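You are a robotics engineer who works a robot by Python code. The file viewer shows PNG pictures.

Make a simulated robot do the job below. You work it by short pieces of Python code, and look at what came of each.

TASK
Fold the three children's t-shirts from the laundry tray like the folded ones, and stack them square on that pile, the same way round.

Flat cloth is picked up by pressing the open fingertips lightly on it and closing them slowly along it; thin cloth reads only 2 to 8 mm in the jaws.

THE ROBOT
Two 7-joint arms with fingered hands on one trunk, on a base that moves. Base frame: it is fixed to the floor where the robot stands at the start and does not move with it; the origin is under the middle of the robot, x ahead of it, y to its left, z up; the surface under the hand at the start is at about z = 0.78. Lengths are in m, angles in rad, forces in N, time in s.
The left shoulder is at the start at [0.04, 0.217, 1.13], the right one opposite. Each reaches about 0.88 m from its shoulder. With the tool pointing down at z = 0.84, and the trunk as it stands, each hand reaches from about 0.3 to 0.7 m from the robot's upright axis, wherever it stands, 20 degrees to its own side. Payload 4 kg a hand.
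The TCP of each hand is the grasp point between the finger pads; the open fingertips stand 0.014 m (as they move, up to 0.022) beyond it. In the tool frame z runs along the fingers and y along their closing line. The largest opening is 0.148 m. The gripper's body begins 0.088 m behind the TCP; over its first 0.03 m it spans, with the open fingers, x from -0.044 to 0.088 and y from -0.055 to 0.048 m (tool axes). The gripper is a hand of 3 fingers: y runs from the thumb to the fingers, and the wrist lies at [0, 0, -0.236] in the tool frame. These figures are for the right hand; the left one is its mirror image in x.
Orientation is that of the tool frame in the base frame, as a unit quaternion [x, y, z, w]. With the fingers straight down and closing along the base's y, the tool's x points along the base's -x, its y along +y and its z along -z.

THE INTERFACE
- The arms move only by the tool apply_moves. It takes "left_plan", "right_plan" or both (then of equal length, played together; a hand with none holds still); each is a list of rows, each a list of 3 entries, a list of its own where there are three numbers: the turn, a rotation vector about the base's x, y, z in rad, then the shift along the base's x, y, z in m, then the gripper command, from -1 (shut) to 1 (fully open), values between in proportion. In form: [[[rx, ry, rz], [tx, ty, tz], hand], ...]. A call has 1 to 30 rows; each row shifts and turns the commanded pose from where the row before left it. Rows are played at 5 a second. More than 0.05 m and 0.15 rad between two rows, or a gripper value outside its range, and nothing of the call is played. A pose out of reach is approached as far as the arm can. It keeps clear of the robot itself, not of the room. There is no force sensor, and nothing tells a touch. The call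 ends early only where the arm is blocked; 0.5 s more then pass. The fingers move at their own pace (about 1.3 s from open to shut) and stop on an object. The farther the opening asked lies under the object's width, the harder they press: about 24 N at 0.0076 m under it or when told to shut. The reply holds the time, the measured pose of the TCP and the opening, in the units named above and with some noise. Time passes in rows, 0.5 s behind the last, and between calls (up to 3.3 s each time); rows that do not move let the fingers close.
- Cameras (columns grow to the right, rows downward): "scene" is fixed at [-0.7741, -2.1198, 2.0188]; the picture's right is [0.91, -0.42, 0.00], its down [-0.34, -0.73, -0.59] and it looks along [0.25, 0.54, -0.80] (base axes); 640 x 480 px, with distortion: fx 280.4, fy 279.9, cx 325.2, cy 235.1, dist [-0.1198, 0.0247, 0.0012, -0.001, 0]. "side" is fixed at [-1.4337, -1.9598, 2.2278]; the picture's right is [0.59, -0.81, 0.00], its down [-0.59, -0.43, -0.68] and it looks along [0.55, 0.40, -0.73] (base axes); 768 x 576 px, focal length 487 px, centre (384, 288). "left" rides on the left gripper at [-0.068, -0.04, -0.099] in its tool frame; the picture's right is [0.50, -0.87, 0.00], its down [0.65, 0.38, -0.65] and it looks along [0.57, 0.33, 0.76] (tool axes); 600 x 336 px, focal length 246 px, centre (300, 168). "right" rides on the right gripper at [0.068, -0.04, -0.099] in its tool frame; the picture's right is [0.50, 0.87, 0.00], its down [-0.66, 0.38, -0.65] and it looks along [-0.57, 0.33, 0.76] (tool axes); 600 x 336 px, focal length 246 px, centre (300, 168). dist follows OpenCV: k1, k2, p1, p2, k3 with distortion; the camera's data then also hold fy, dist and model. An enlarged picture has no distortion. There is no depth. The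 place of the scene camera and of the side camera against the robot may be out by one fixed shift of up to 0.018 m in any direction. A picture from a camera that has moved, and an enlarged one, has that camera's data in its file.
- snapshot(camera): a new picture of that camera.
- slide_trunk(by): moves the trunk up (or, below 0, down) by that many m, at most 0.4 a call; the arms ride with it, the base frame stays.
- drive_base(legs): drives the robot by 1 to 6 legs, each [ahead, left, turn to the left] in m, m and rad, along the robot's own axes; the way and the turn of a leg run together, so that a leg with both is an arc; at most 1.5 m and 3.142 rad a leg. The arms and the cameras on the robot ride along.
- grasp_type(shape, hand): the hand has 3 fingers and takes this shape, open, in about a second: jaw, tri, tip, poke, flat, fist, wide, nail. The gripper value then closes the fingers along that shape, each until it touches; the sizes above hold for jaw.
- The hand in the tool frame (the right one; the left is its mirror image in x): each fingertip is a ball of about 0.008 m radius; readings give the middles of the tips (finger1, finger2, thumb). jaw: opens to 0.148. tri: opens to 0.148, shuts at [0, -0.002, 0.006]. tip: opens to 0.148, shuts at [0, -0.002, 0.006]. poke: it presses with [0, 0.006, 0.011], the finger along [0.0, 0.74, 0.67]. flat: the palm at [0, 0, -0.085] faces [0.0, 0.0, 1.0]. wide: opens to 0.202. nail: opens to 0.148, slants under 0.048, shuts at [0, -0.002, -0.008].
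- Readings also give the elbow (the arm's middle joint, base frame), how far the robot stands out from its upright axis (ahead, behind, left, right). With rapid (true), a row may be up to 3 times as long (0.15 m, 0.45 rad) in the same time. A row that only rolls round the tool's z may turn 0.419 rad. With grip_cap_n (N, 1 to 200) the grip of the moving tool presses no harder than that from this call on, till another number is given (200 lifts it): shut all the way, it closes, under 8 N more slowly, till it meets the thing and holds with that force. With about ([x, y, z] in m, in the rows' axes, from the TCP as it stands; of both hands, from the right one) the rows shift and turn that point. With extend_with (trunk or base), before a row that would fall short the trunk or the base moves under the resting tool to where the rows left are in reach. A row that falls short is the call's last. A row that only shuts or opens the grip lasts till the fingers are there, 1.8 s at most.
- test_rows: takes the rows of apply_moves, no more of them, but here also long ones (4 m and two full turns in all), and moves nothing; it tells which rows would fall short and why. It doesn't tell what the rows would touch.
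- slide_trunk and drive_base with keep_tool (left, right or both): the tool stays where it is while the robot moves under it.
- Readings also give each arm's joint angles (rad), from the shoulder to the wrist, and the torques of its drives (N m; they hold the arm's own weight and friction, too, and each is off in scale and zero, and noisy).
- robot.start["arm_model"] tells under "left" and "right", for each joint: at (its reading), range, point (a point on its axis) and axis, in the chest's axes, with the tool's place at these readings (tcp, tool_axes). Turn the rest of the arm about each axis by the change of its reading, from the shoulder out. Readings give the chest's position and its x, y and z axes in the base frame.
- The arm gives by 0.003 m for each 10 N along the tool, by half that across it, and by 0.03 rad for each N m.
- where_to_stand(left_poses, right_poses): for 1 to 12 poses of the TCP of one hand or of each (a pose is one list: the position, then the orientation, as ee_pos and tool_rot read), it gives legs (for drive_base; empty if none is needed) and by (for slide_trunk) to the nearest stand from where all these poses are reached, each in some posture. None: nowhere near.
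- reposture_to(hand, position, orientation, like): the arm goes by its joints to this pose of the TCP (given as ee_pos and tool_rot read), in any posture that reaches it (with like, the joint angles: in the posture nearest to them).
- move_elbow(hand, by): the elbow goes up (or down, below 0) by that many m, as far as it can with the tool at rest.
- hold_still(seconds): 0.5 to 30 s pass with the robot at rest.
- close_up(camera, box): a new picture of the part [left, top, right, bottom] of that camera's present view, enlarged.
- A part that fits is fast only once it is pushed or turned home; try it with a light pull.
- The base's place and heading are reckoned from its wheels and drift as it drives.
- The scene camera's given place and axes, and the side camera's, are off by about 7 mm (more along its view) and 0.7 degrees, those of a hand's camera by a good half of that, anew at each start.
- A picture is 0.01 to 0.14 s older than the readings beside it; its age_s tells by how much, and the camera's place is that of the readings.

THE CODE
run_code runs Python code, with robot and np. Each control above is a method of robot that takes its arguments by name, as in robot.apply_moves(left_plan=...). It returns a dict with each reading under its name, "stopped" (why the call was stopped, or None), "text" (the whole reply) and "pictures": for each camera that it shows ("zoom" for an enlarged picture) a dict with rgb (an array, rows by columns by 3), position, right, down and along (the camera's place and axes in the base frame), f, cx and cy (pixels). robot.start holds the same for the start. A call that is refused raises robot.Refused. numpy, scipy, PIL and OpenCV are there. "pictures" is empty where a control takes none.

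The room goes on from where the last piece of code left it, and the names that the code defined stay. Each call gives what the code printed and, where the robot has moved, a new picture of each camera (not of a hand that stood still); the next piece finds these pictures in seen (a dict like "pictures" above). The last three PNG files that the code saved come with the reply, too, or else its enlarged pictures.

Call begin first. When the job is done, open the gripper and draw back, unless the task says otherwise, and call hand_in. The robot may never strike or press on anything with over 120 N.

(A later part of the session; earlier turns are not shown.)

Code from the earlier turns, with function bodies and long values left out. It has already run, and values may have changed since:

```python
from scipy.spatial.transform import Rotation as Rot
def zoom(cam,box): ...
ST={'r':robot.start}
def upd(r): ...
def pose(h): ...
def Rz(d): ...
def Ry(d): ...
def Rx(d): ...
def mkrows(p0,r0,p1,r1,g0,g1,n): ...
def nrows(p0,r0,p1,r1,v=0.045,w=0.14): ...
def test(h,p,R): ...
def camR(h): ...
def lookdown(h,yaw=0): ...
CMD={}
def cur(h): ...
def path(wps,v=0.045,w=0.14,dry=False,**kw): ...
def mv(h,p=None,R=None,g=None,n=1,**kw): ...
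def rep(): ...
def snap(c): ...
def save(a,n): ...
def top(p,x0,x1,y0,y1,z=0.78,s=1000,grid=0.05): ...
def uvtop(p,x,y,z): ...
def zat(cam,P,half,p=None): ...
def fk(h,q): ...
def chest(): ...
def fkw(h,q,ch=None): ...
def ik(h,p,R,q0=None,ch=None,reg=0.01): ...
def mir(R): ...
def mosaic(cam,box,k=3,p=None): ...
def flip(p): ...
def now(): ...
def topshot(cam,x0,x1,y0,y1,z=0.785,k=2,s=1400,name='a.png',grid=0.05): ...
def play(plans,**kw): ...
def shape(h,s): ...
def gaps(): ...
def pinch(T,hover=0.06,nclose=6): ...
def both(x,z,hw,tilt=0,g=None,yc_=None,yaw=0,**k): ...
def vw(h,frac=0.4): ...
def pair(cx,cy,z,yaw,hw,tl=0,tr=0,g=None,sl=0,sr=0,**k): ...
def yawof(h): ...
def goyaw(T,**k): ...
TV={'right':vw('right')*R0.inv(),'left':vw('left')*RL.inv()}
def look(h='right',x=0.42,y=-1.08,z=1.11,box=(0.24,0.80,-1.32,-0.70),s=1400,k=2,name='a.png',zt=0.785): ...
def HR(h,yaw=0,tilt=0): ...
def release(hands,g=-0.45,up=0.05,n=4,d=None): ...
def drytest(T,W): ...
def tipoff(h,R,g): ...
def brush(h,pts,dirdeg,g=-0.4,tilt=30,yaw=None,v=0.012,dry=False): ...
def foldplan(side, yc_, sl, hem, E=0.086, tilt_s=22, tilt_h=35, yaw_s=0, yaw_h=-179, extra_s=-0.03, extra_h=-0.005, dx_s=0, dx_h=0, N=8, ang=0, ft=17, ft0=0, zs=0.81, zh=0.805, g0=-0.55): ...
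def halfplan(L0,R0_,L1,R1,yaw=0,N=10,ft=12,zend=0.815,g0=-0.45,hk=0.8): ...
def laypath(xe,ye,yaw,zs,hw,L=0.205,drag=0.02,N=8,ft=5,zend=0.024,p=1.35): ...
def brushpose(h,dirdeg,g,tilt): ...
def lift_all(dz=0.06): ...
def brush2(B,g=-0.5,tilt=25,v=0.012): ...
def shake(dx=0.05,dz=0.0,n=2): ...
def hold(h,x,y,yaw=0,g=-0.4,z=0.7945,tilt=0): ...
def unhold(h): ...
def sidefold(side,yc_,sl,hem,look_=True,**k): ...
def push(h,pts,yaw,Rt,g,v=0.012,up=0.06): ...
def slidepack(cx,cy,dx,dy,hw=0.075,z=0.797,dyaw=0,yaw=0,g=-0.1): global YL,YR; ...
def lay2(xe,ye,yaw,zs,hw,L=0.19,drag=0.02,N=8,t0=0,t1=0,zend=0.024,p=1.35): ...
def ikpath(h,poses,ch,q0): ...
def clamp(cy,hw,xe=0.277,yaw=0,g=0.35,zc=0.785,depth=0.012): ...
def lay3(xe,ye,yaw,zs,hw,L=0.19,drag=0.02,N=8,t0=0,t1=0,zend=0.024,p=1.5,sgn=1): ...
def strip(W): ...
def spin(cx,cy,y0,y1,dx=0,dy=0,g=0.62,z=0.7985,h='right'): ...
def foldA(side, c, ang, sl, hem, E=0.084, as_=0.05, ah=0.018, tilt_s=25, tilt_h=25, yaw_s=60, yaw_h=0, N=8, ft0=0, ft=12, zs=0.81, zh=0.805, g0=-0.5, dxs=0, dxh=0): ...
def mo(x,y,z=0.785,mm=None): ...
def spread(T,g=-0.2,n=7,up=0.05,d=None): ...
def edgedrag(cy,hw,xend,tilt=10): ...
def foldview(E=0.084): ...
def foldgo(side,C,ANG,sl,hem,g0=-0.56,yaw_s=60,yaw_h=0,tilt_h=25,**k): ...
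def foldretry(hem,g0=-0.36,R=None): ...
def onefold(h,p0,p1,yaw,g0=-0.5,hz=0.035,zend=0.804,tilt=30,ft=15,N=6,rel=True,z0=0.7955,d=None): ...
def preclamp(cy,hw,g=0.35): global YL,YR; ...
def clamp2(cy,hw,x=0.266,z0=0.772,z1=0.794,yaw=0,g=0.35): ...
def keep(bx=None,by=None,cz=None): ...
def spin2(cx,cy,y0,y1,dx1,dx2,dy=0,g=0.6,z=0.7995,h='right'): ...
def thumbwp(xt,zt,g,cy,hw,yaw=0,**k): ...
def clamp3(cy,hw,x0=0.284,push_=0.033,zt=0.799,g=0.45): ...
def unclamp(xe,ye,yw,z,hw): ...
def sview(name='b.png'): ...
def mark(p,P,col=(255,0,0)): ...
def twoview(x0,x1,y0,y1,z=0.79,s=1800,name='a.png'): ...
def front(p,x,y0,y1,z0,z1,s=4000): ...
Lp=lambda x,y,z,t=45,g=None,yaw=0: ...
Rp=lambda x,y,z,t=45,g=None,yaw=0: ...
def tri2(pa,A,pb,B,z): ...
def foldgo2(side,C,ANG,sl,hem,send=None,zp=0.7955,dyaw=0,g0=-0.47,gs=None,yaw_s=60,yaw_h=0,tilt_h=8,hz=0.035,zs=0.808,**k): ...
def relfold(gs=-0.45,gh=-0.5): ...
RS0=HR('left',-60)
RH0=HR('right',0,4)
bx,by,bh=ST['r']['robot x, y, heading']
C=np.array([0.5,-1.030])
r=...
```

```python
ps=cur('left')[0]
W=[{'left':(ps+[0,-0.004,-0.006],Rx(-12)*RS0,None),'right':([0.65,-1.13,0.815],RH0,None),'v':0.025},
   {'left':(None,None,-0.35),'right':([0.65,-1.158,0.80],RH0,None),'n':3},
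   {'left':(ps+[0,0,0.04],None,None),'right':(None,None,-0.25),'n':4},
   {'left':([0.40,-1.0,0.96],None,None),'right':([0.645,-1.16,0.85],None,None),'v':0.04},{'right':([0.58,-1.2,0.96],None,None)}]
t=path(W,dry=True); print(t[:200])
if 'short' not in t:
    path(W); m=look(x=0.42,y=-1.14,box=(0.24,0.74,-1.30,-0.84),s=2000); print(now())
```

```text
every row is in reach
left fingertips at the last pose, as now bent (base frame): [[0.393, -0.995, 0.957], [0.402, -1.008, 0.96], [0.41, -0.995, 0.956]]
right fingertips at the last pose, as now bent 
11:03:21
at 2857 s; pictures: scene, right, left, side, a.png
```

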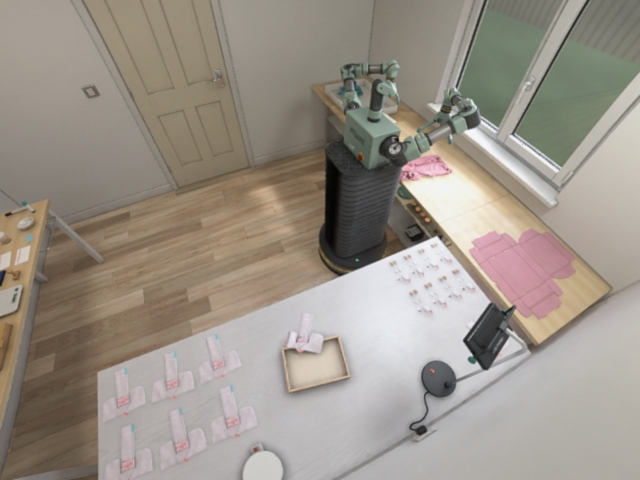

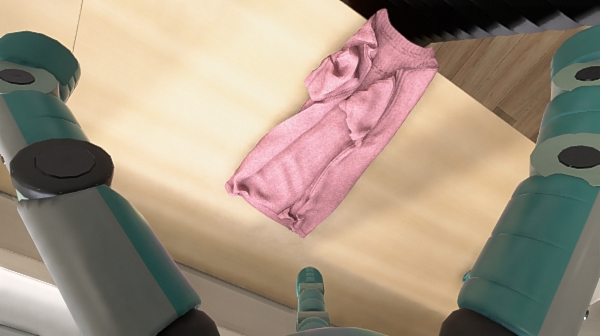

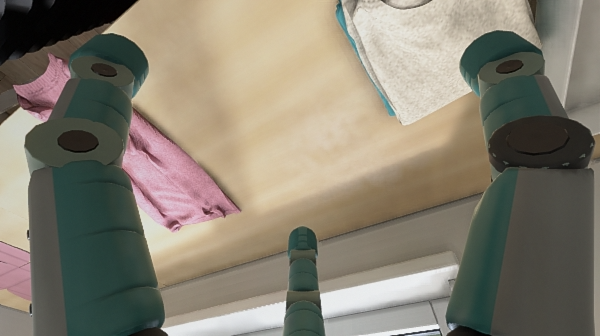

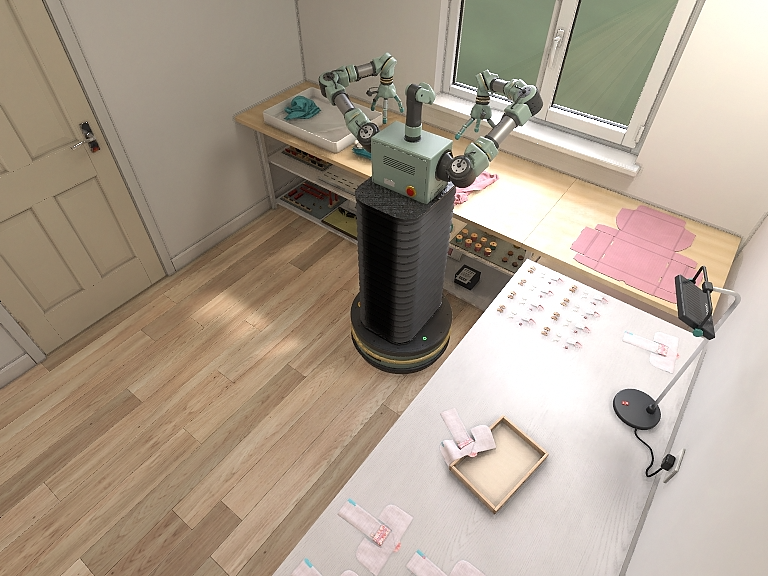

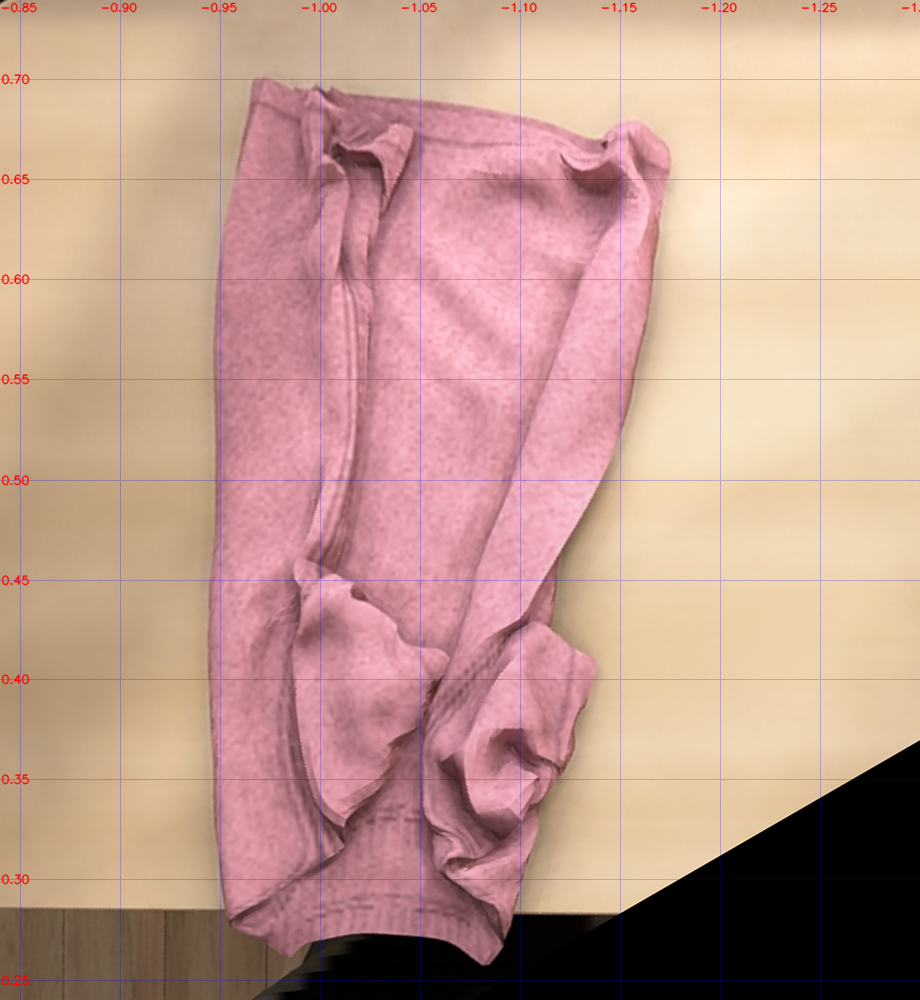

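```python
def rollover(h,p0,p1,yaw,l0=35,l1=-30,g0=-0.4,z0=0.811,z1=0.822,hz=0.035,N=6,t=0,t1=None,rel=True,nclose=6):
    """edge grip with the thumb low on the outer side, then roll inward. l: outward lean"""
    p0=np.array(p0,float);p1=np.array(p1,float); u=np.r_[(p1-p0)/np.linalg.norm(p1-p0),0]; ax=np.cross([0,0,1],u); t1=t if t1 is None else t1
    Rl=lambda l,tt:Rot.from_rotvec(-ax*np.radians(l))*Ry(-tt)
    P0=np.r_[p0,z0]; R_=Rl(l0,t)*HR(h,yaw)
    goyaw({h:(P0-0.012*u+[0,0,0.06],yaw,Rl(l0,t),g0)})
    A=[{h:(P0-0.012*u+[0,0,0.012],R_,g0),'v':0.03},{h:(P0-0.010*u,R_,g0),'n':2},{h:(P0,R_,g0),'n':2},{h:(P0,R_,-1),'n':nclose},{h:(P0,R_,-1),'n':1}]
    W=[]
    for i in range(1,N+1):
        a=np.pi*i/N; s=(1-np.cos(a))/2
        W.append({h:([*(p0+(p1-p0)*s),z0+(z1-z0)*i/N+hz*np.sin(a)],Rl(l0+(l1-l0)*i/N,t+(t1-t)*i/N)*HR(h,yaw),None),'n':2})
    tx=path([{h:w[h]} for w in A[2:3]+W],dry=True,w=0.4,v=0.1)
    if 'short' in tx: print(tx[:400]); return False
    path(A+W[:1]); g=ST['r'][h+'_finger_gap']; print('grip',g); a=snap(h)['rgb']
    if g<0.002: save(a,'b.png'); return False
    path(W[1:]); print(ST['r'][h+'_finger_gap']); save(np.vstack([a,snap(h)['rgb']]),'b.png')
    if rel:
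        p=cur(h)[0]; path([{h:(None,None,-0.5),'n':3},{h:(p+0.025*u+[0,0,0.02],None,None),'v':0.016},{h:(p+0.035*u+[0,0,0.08],None,None),'v':0.03}])
    return True
shape('right','jaw')
ok=rollover('right',(0.39,-1.116),(0.39,-1.015),-15)
if ok: m=look(x=0.42,y=-1.14,box=(0.24,0.74,-1.30,-0.84),s=2000)
print(ok,now())
```

```text
grip 0.0179
0.0134
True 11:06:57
at 2876 s; pictures: scene, side, b.png, a.png
```

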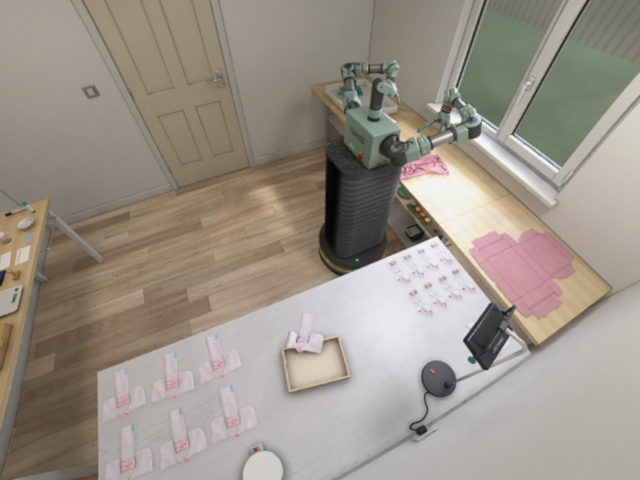

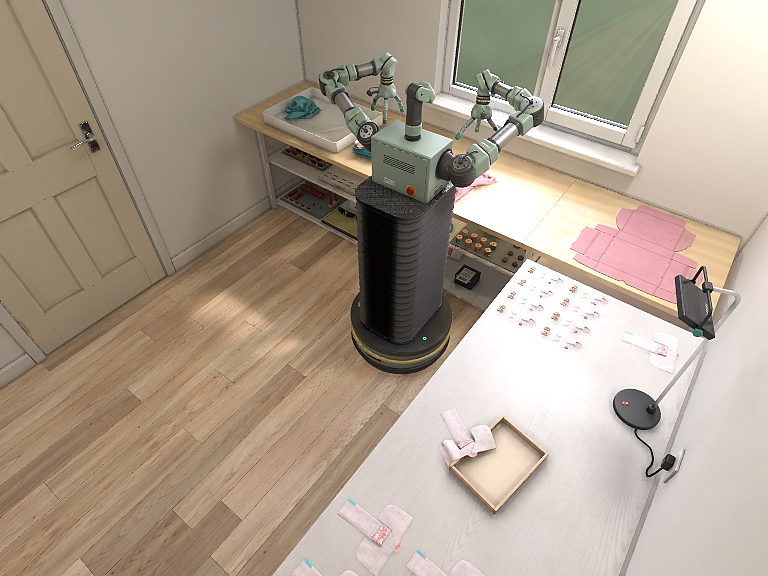

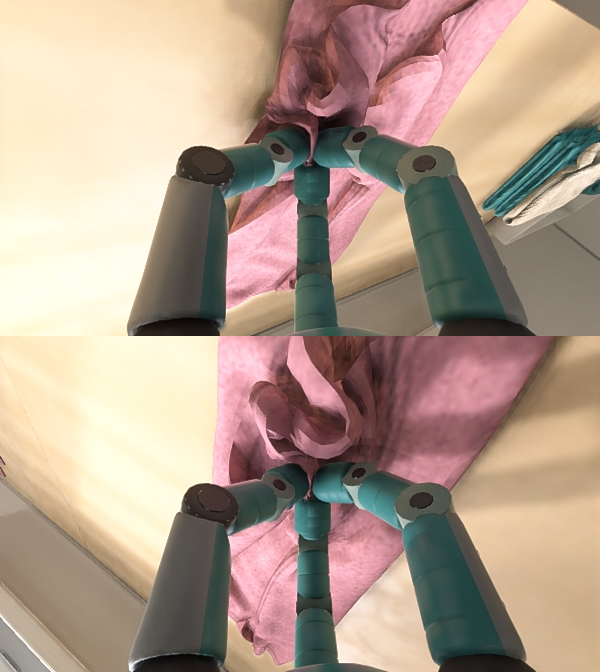

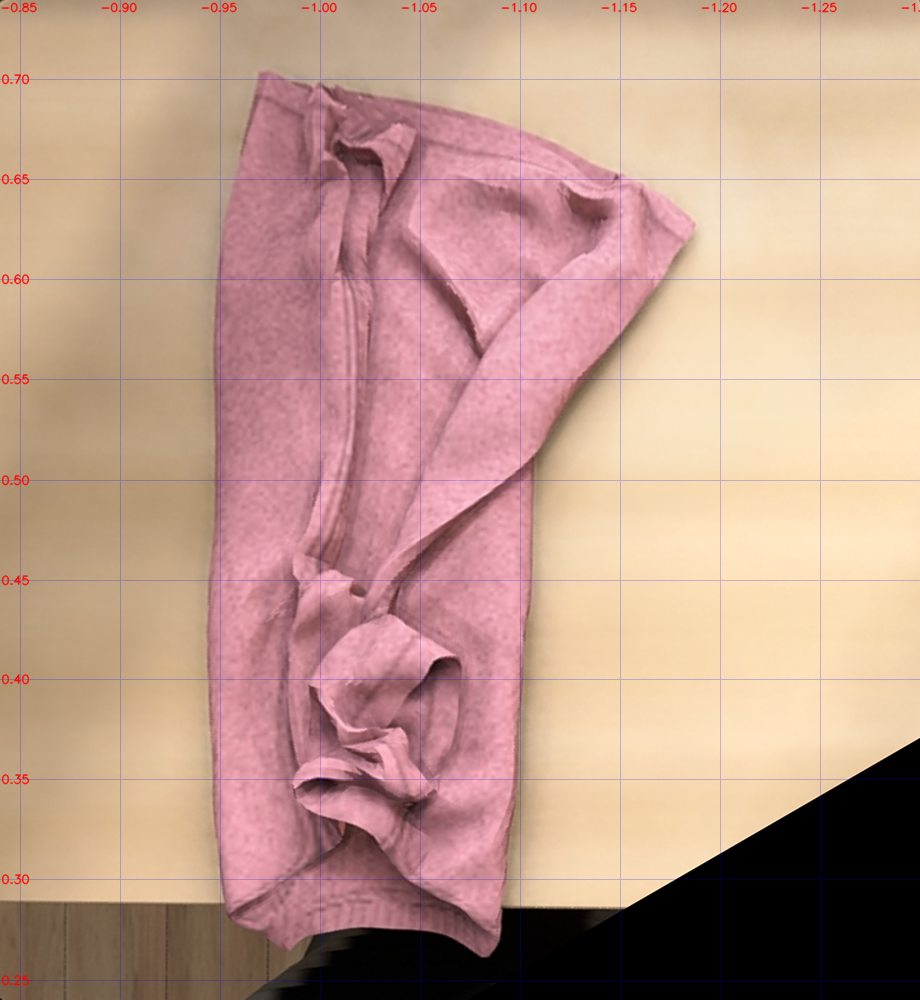

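```python
mA=topshot('right',0.28,0.48,-1.13,-0.94,z=0.82,s=3500,k=1,grid=0.025,name=None)
path([{'right':([0.42,-1.04,1.0],None,None)}])
mB=topshot('right',0.28,0.48,-1.13,-0.94,z=0.82,s=3500,k=1,grid=0.025,name=None)
save(np.hstack([top(p,0.28,0.48,-1.13,-0.94,0.82,3500,0.025) for p in (mA,mB)]),'a.png'); print(mA['position'],mB['position'])
save(zoom('scene',[396,148,432,178]),'c.png')
```

```text
[ 0.38   -1.1632  1.2262] [ 0.379  -1.0631  1.1157]
at 2878 s; pictures: scene, right, side, a.png, c.png
```

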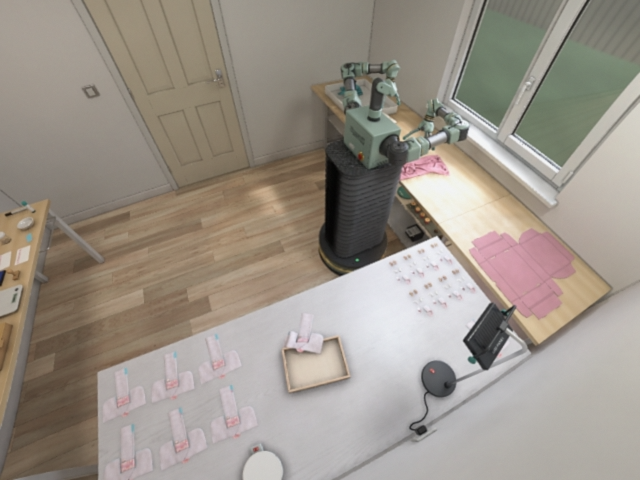

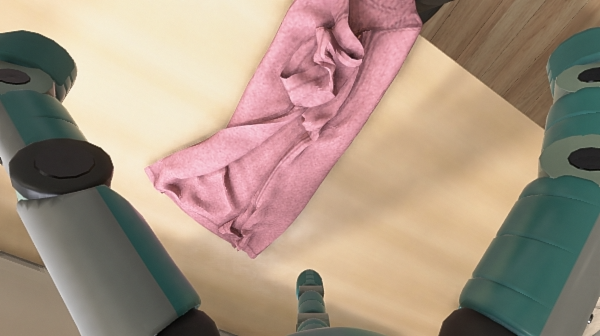

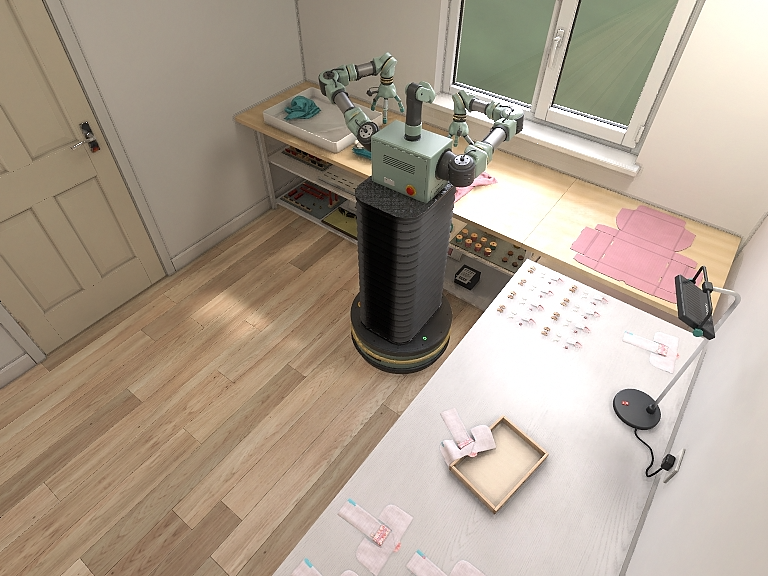

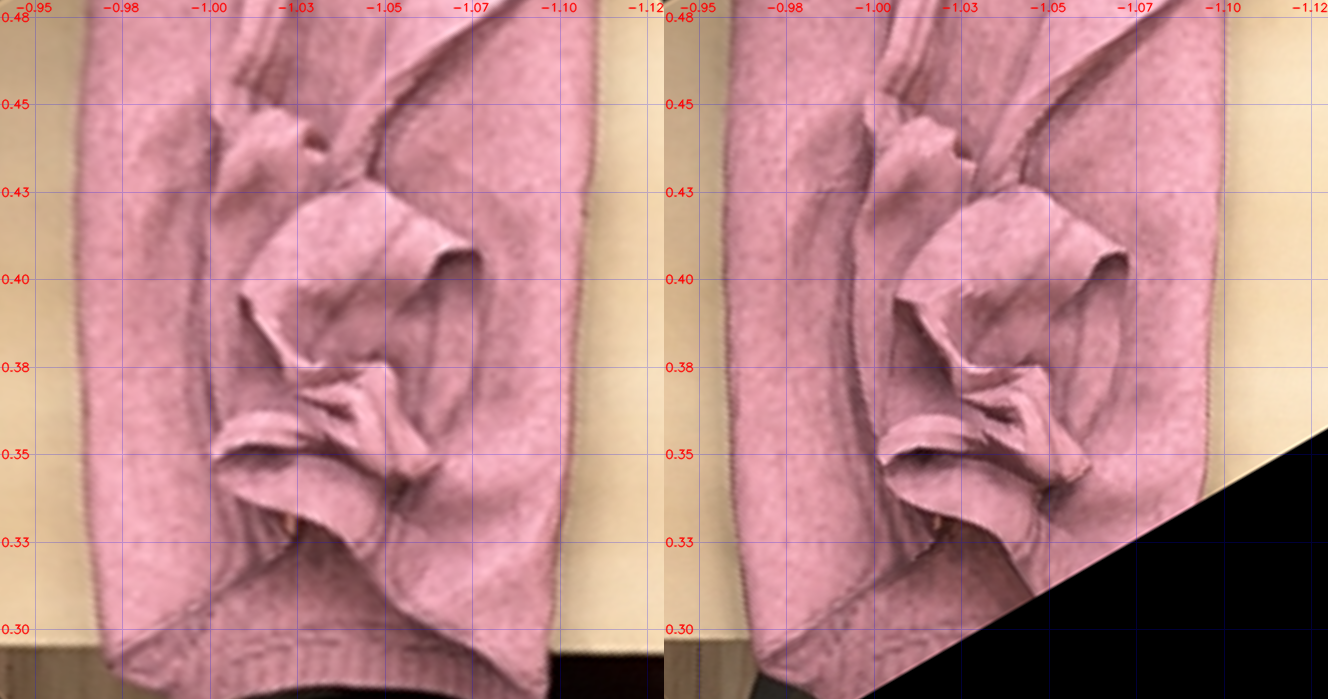

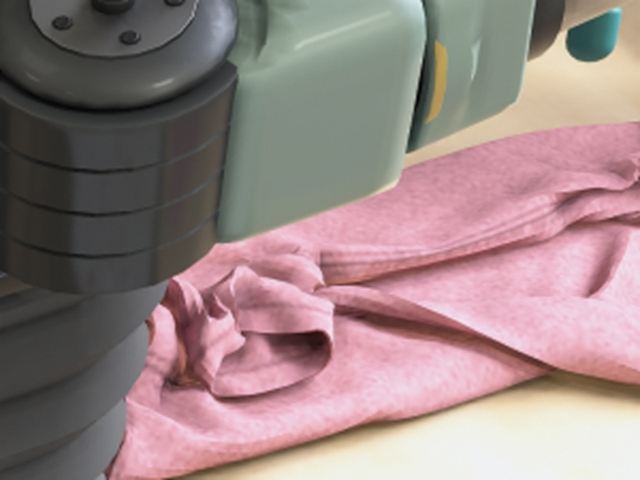

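```python
shape('right','jaw'); shape('left','jaw')
goyaw({'right':([0.56,-1.40,0.98],0,None,-0.5)})
bx,by,bh=ST['r']['robot x, y, heading']
upd(robot.drive_base(legs=[[0.008-bx,-1.075-by,-bh]])); CMD.clear(); print(ST['r']['robot x, y, heading'])
goyaw({'left':([0.38,-1.054,0.89],-60,None,-0.47)})
W=[{'left':([0.38,-1.06,0.86],None,None),'v':0.03},{'left':([0.382,-1.12,0.885],Rx(-5)*RS0,None),'v':0.03},{'left':([0.385,-1.19,0.87],Rx(-5)*RS0,None),'v':0.03},{'left':([0.388,-1.245,0.815],Rx(-10)*RS0,None),'v':0.025}]
t=path([{'left':([0.38,-1.054,0.812],None,None)}]+W,dry=True); print(t[:300])
if 'short' not in t:
    path([{'left':([0.38,-1.054,0.825],None,None),'v':0.03},{'left':([0.38,-1.054,0.811],None,None),'n':2},{'left':(None,None,-1),'n':6},{'left':(None,None,-1),'n':1}]+W[:1]); print(gaps())
    if gaps()[0]>0.003:
        path(W[1:]); print(gaps())
        goyaw({'right':([0.56,-1.33,1.02],0,TV['right'],1)})
        m=topshot('right',0.24,0.74,-1.34,-0.90,s=2000,k=2)
print(now())
```

```text
[0.007, -1.0777, -0.002]
every row is in reach
left fingertips at the last pose, as now bent (base frame): [[0.366, -1.232, 0.806], [0.39, -1.272, 0.813], [0.413, -1.232, 0.806]]
(0.0191, 0.0371)
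(0.019, 0.0371)
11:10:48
at 2897 s; pictures: scene, right, left, side, a.png
```

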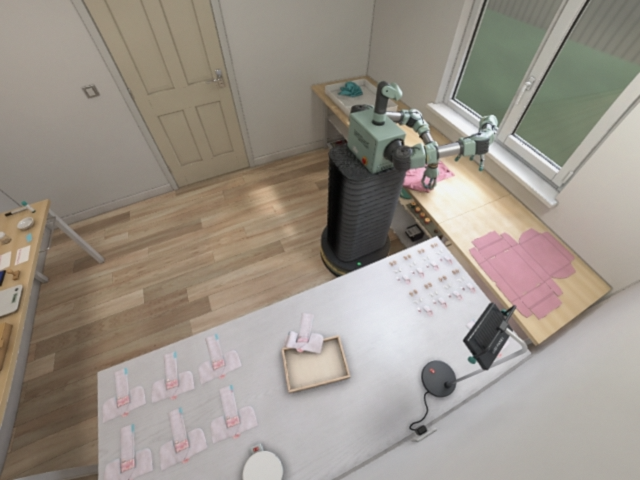

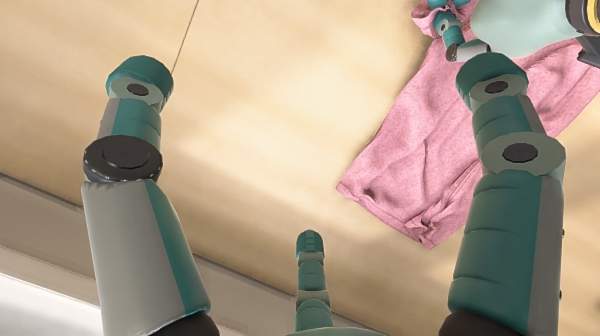

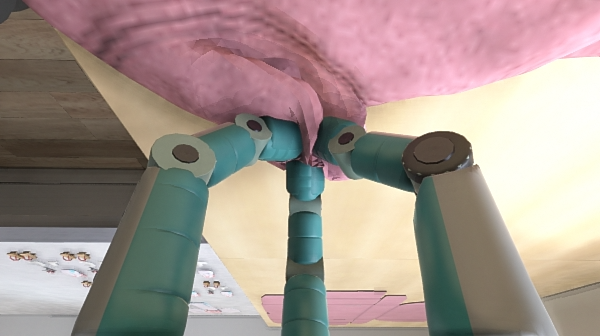

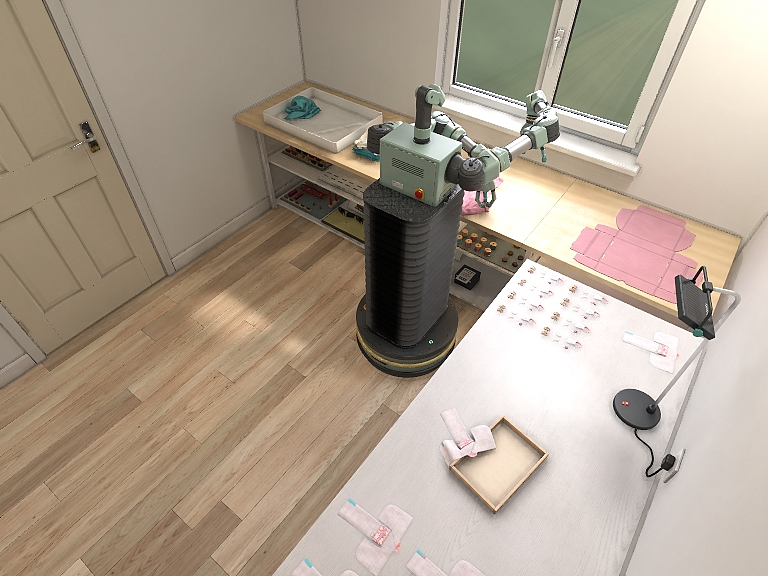

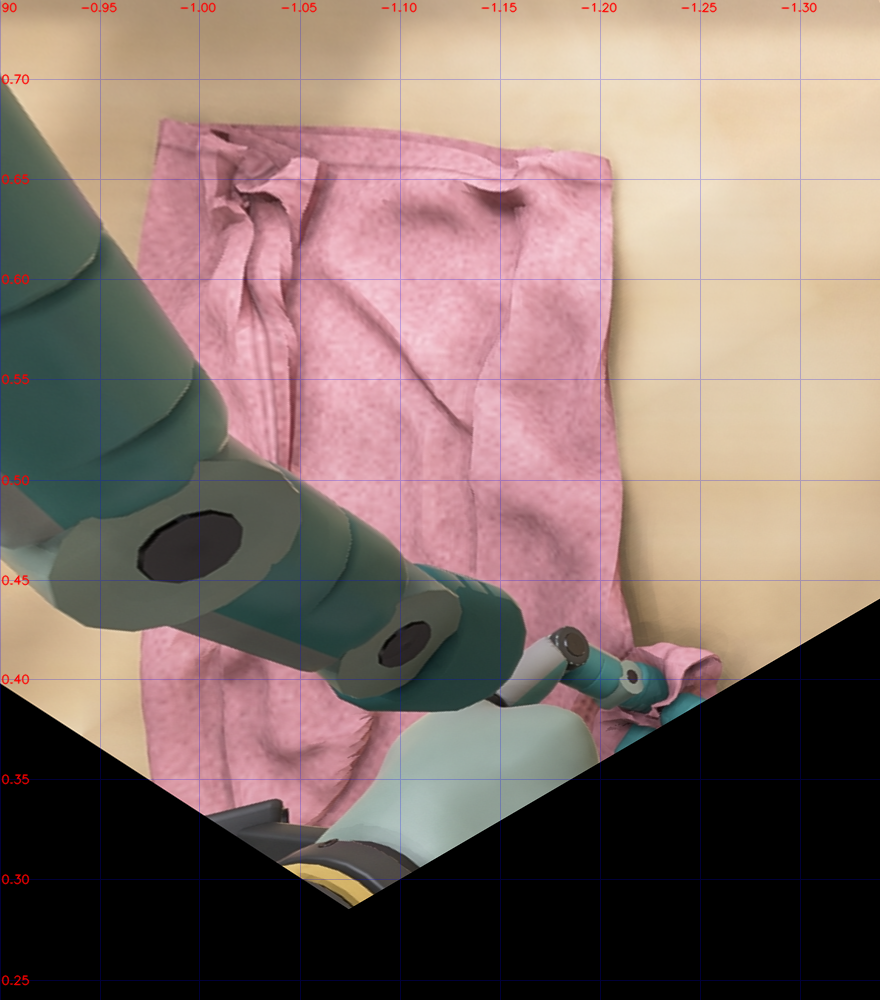

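```python
path([{'left':([0.385,-1.25,0.798],RS0,None),'v':0.015},{'left':([0.38,-1.262,0.797],None,0.1),'n':6},{'left':([0.38,-1.262,0.85],None,None),'v':0.03},{'left':([0.42,-1.05,0.97],None,None)}])
m=look(x=0.42,y=-1.19,box=(0.24,0.74,-1.38,-0.92),s=2000); print(now())
```

```text
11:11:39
at 2905 s; pictures: scene, right, left, side, a.png
```

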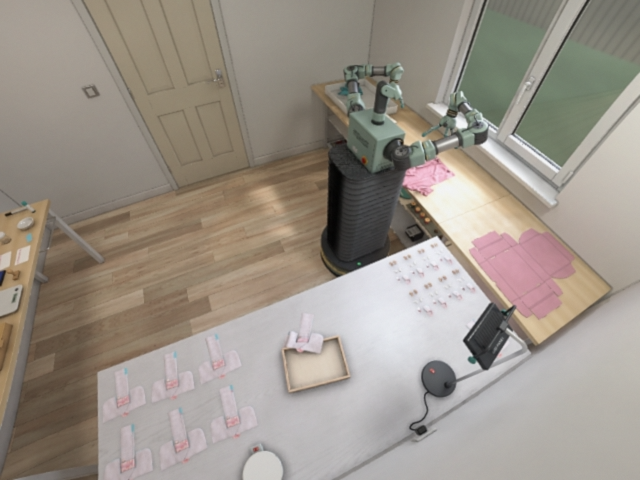

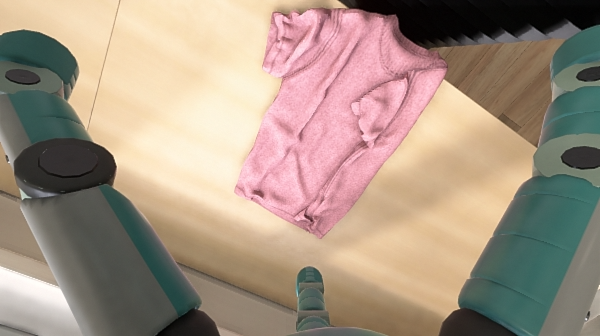

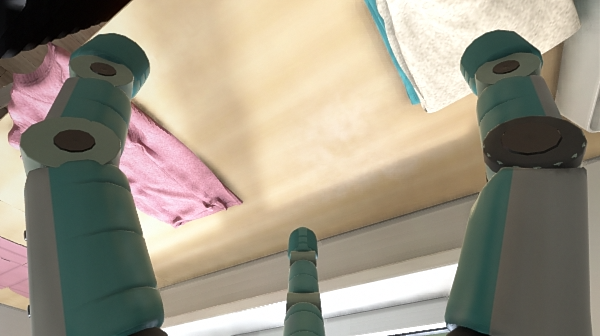

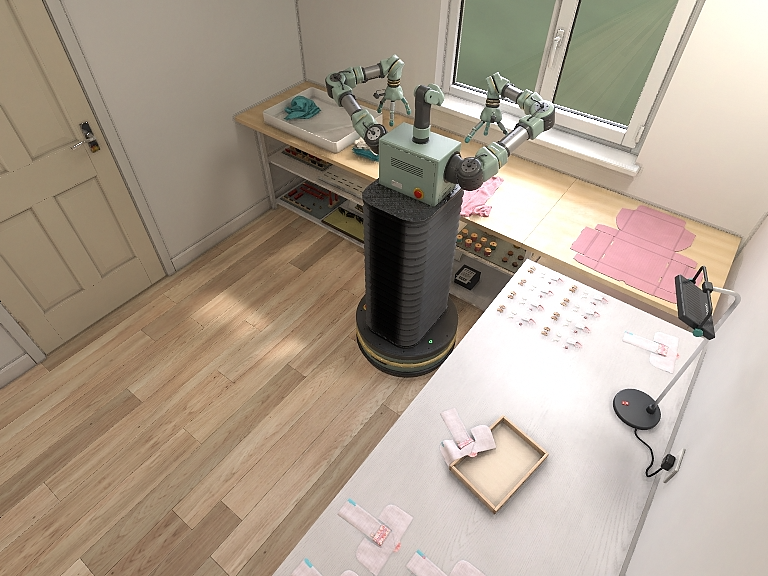

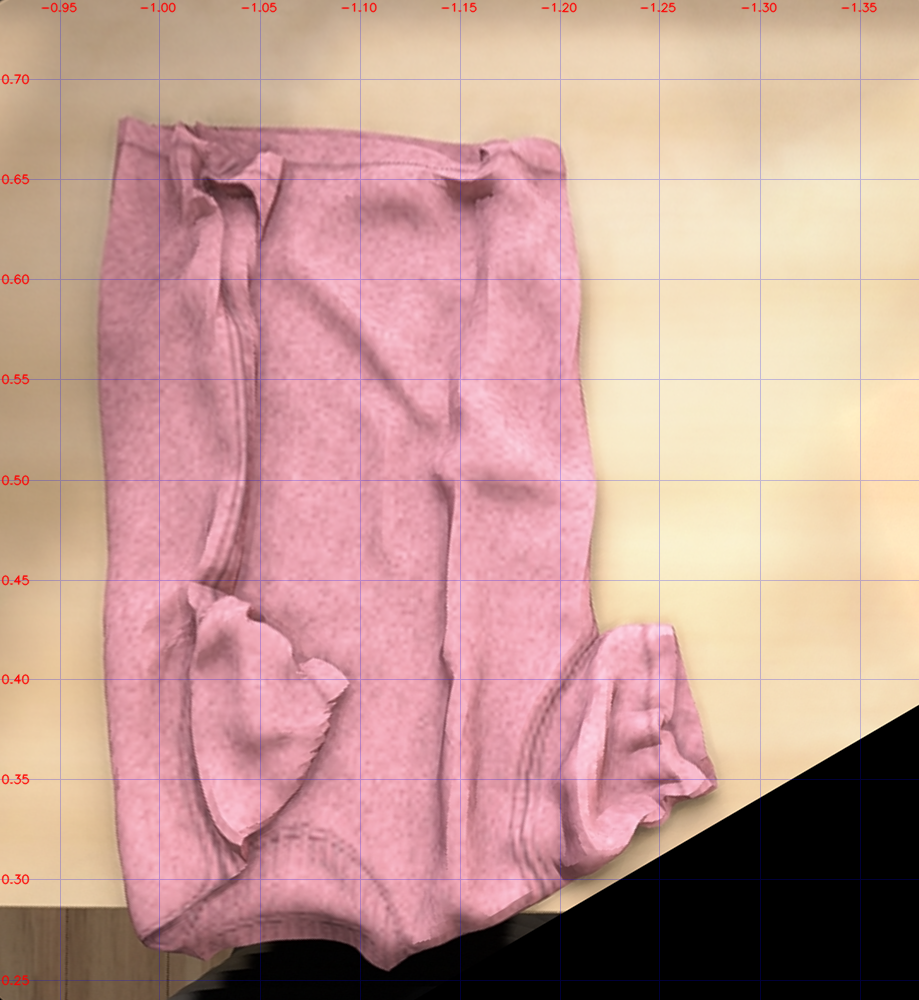

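```python
C=np.array([0.5,-1.061])
r=foldgo2(-1,C,0,(0.38,-1.254),(0.645,-1.186),zp=0.7955,gs=-0.54,g0=-0.55,yaw_s=60,as_=0.042,ah=0.008,zh=0.808,zs=0.816)
if r:
    z=zoom('scene',[388,128,473,192]); save(top(z,0.20,0.72,-1.28,-0.88,0.788,1500),'b.png')
print(now())
```

```text
pinch {'left': ([0.3817, -1.2546, 0.7941], 0.0179)}
pinch {'right': ([0.6431, -1.1844, 0.7952], 0.0186)}
(0.0178, 0.0185)
(0.0176, 0.0187) [ 0.38  -1.078  0.816] [ 0.645 -1.112  0.808]
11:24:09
at 2931 s; pictures: scene, right, left, side, a.png, c.png, b.png
```

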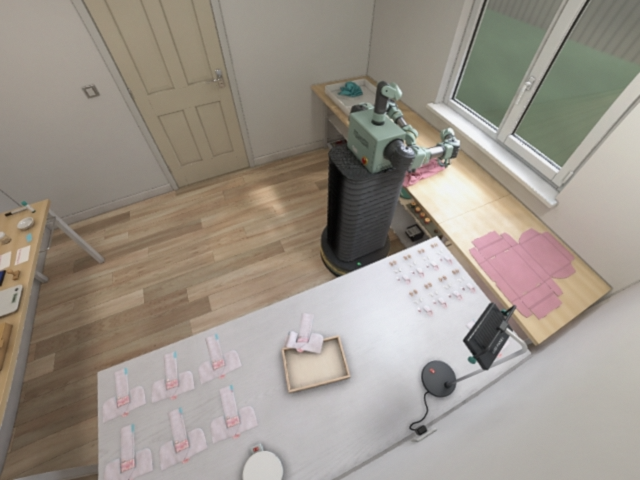

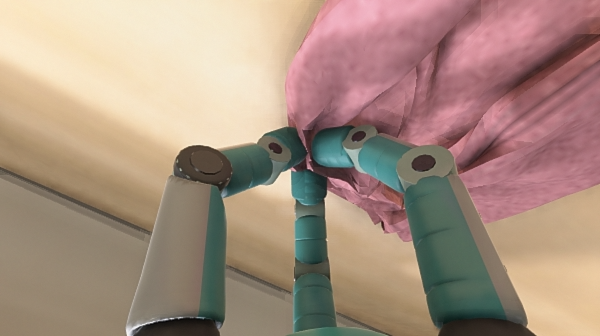

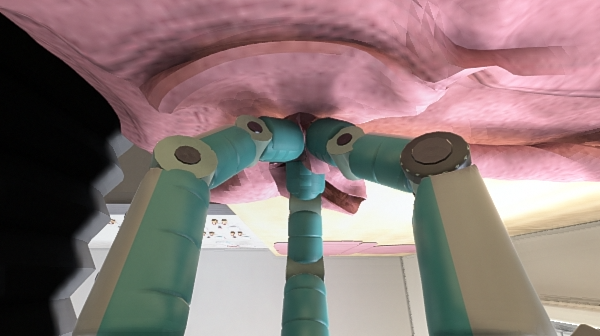

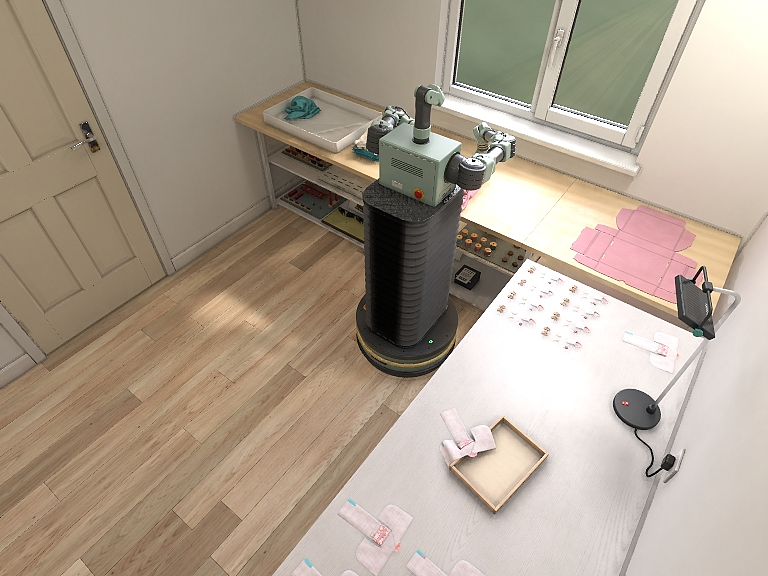

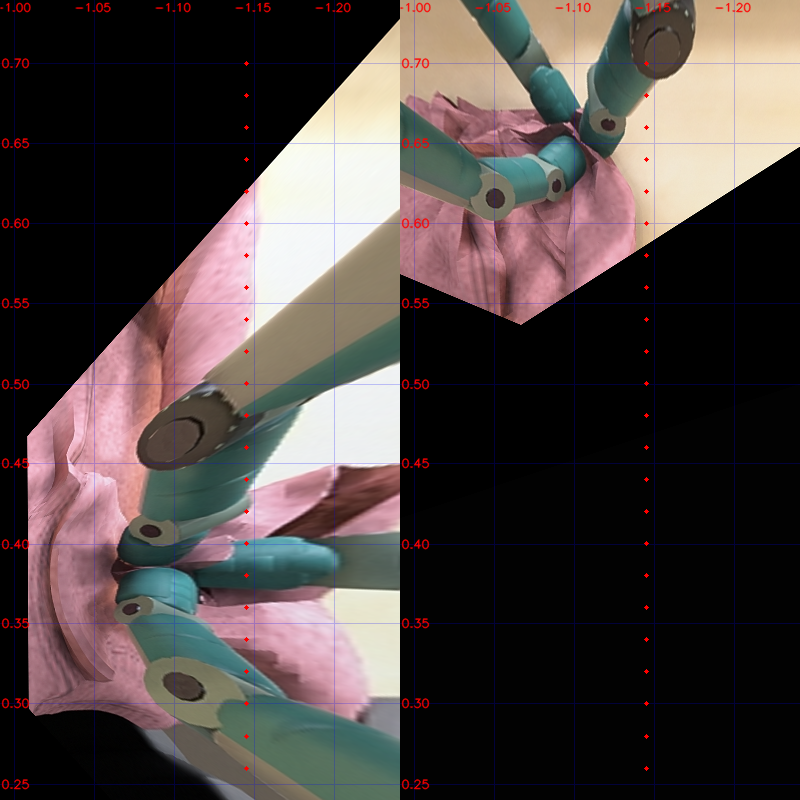

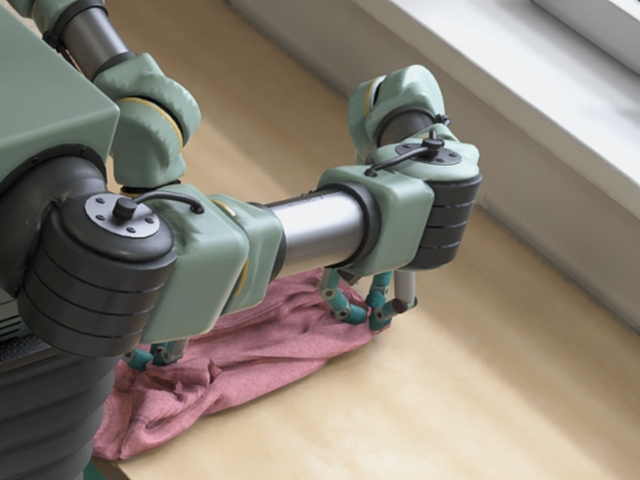

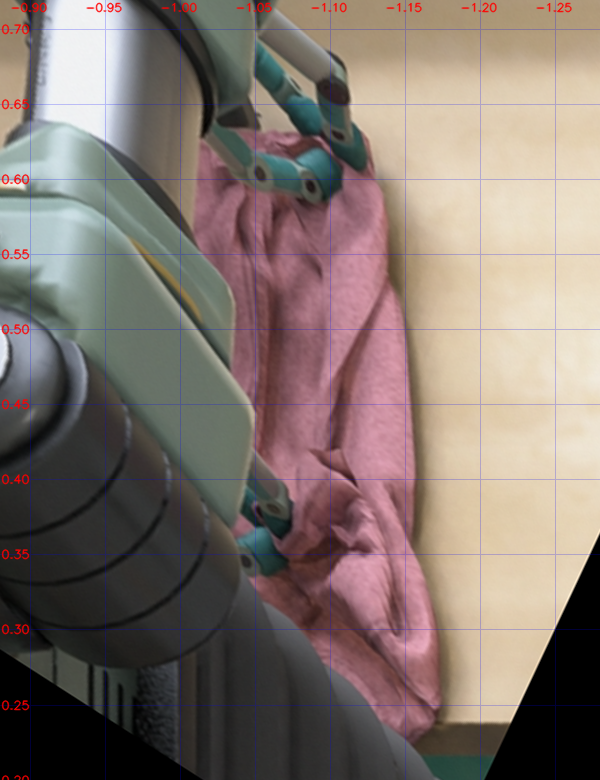

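```python
ps,ph=cur('left')[0],cur('right')[0]
path([{'left':(ps+[-0.008,0.004,-0.004],None,-1),'right':(ph+[0.004,-0.012,-0.004],None,-1),'n':1},{'left':(None,None,-0.45),'right':(None,None,-0.45),'n':3},
      {'left':(ps+[-0.008,0.025,0.035],None,None),'right':(ph+[0,-0.012,0.035],None,None),'v':0.025},{'left':(ps+[0.01,0.06,0.14],None,None),'right':(ph+[-0.05,-0.04,0.14],None,None)}])
m=look(x=0.42,y=-1.16,box=(0.24,0.74,-1.26,-0.90),s=2000); print(now())
```

```text
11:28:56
at 2942 s; pictures: scene, right, left, side, a.png
```

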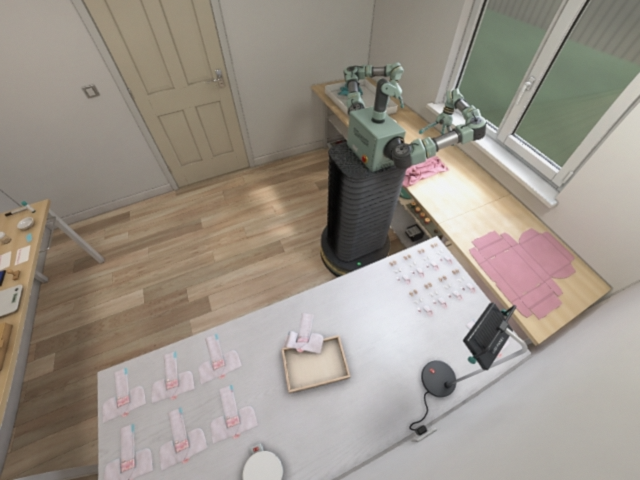

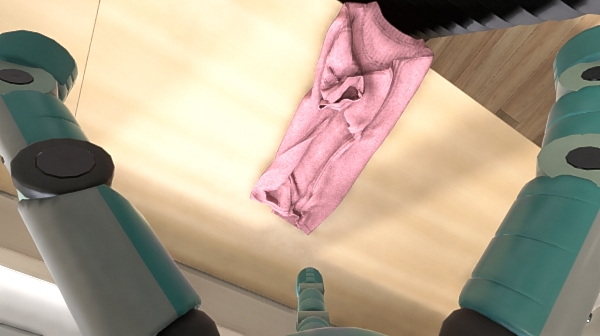

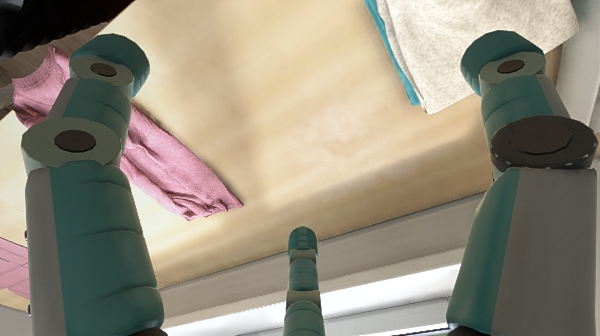

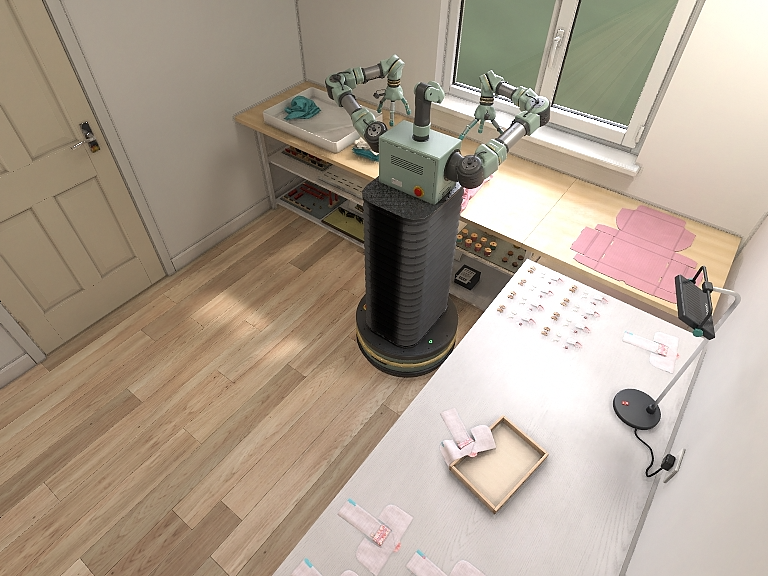

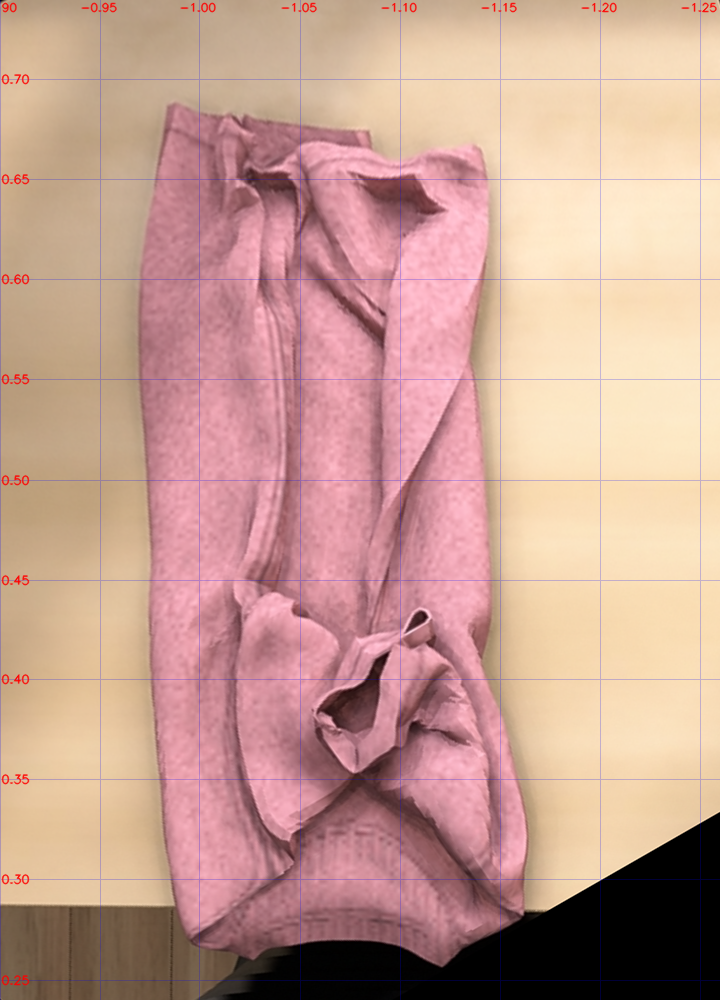

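```python
shape('right','jaw')
goyaw({'left':([0.45,-0.95,0.98],-100,None,-0.45),'right':([0.345,-1.155,0.87],0,Rx(35),-1)})
path([{'right':([0.326,-1.142,0.825],None,None),'v':0.03},{'right':([0.326,-1.142,0.80],None,None),'n':2}])
ok=brush2({'left':([(0.392,-1.14,0.806),(0.40,-1.10,0.803),(0.42,-1.03,0.806)],72)},g=-0.45,tilt=25,v=0.018)
path([{'right':([0.36,-1.17,0.88],None,None),'left':([0.46,-0.93,0.95],None,None),'v':0.04}])
goyaw({'right':([0.42,-1.2,0.97],0,None,1),'left':([0.44,-0.82,1.0],-60,None,1)})
m=look(x=0.42,y=-1.16,box=(0.24,0.74,-1.26,-0.90),s=2000); print(ok,now())
```

```text
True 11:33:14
at 2967 s; pictures: scene, side, a.png
```

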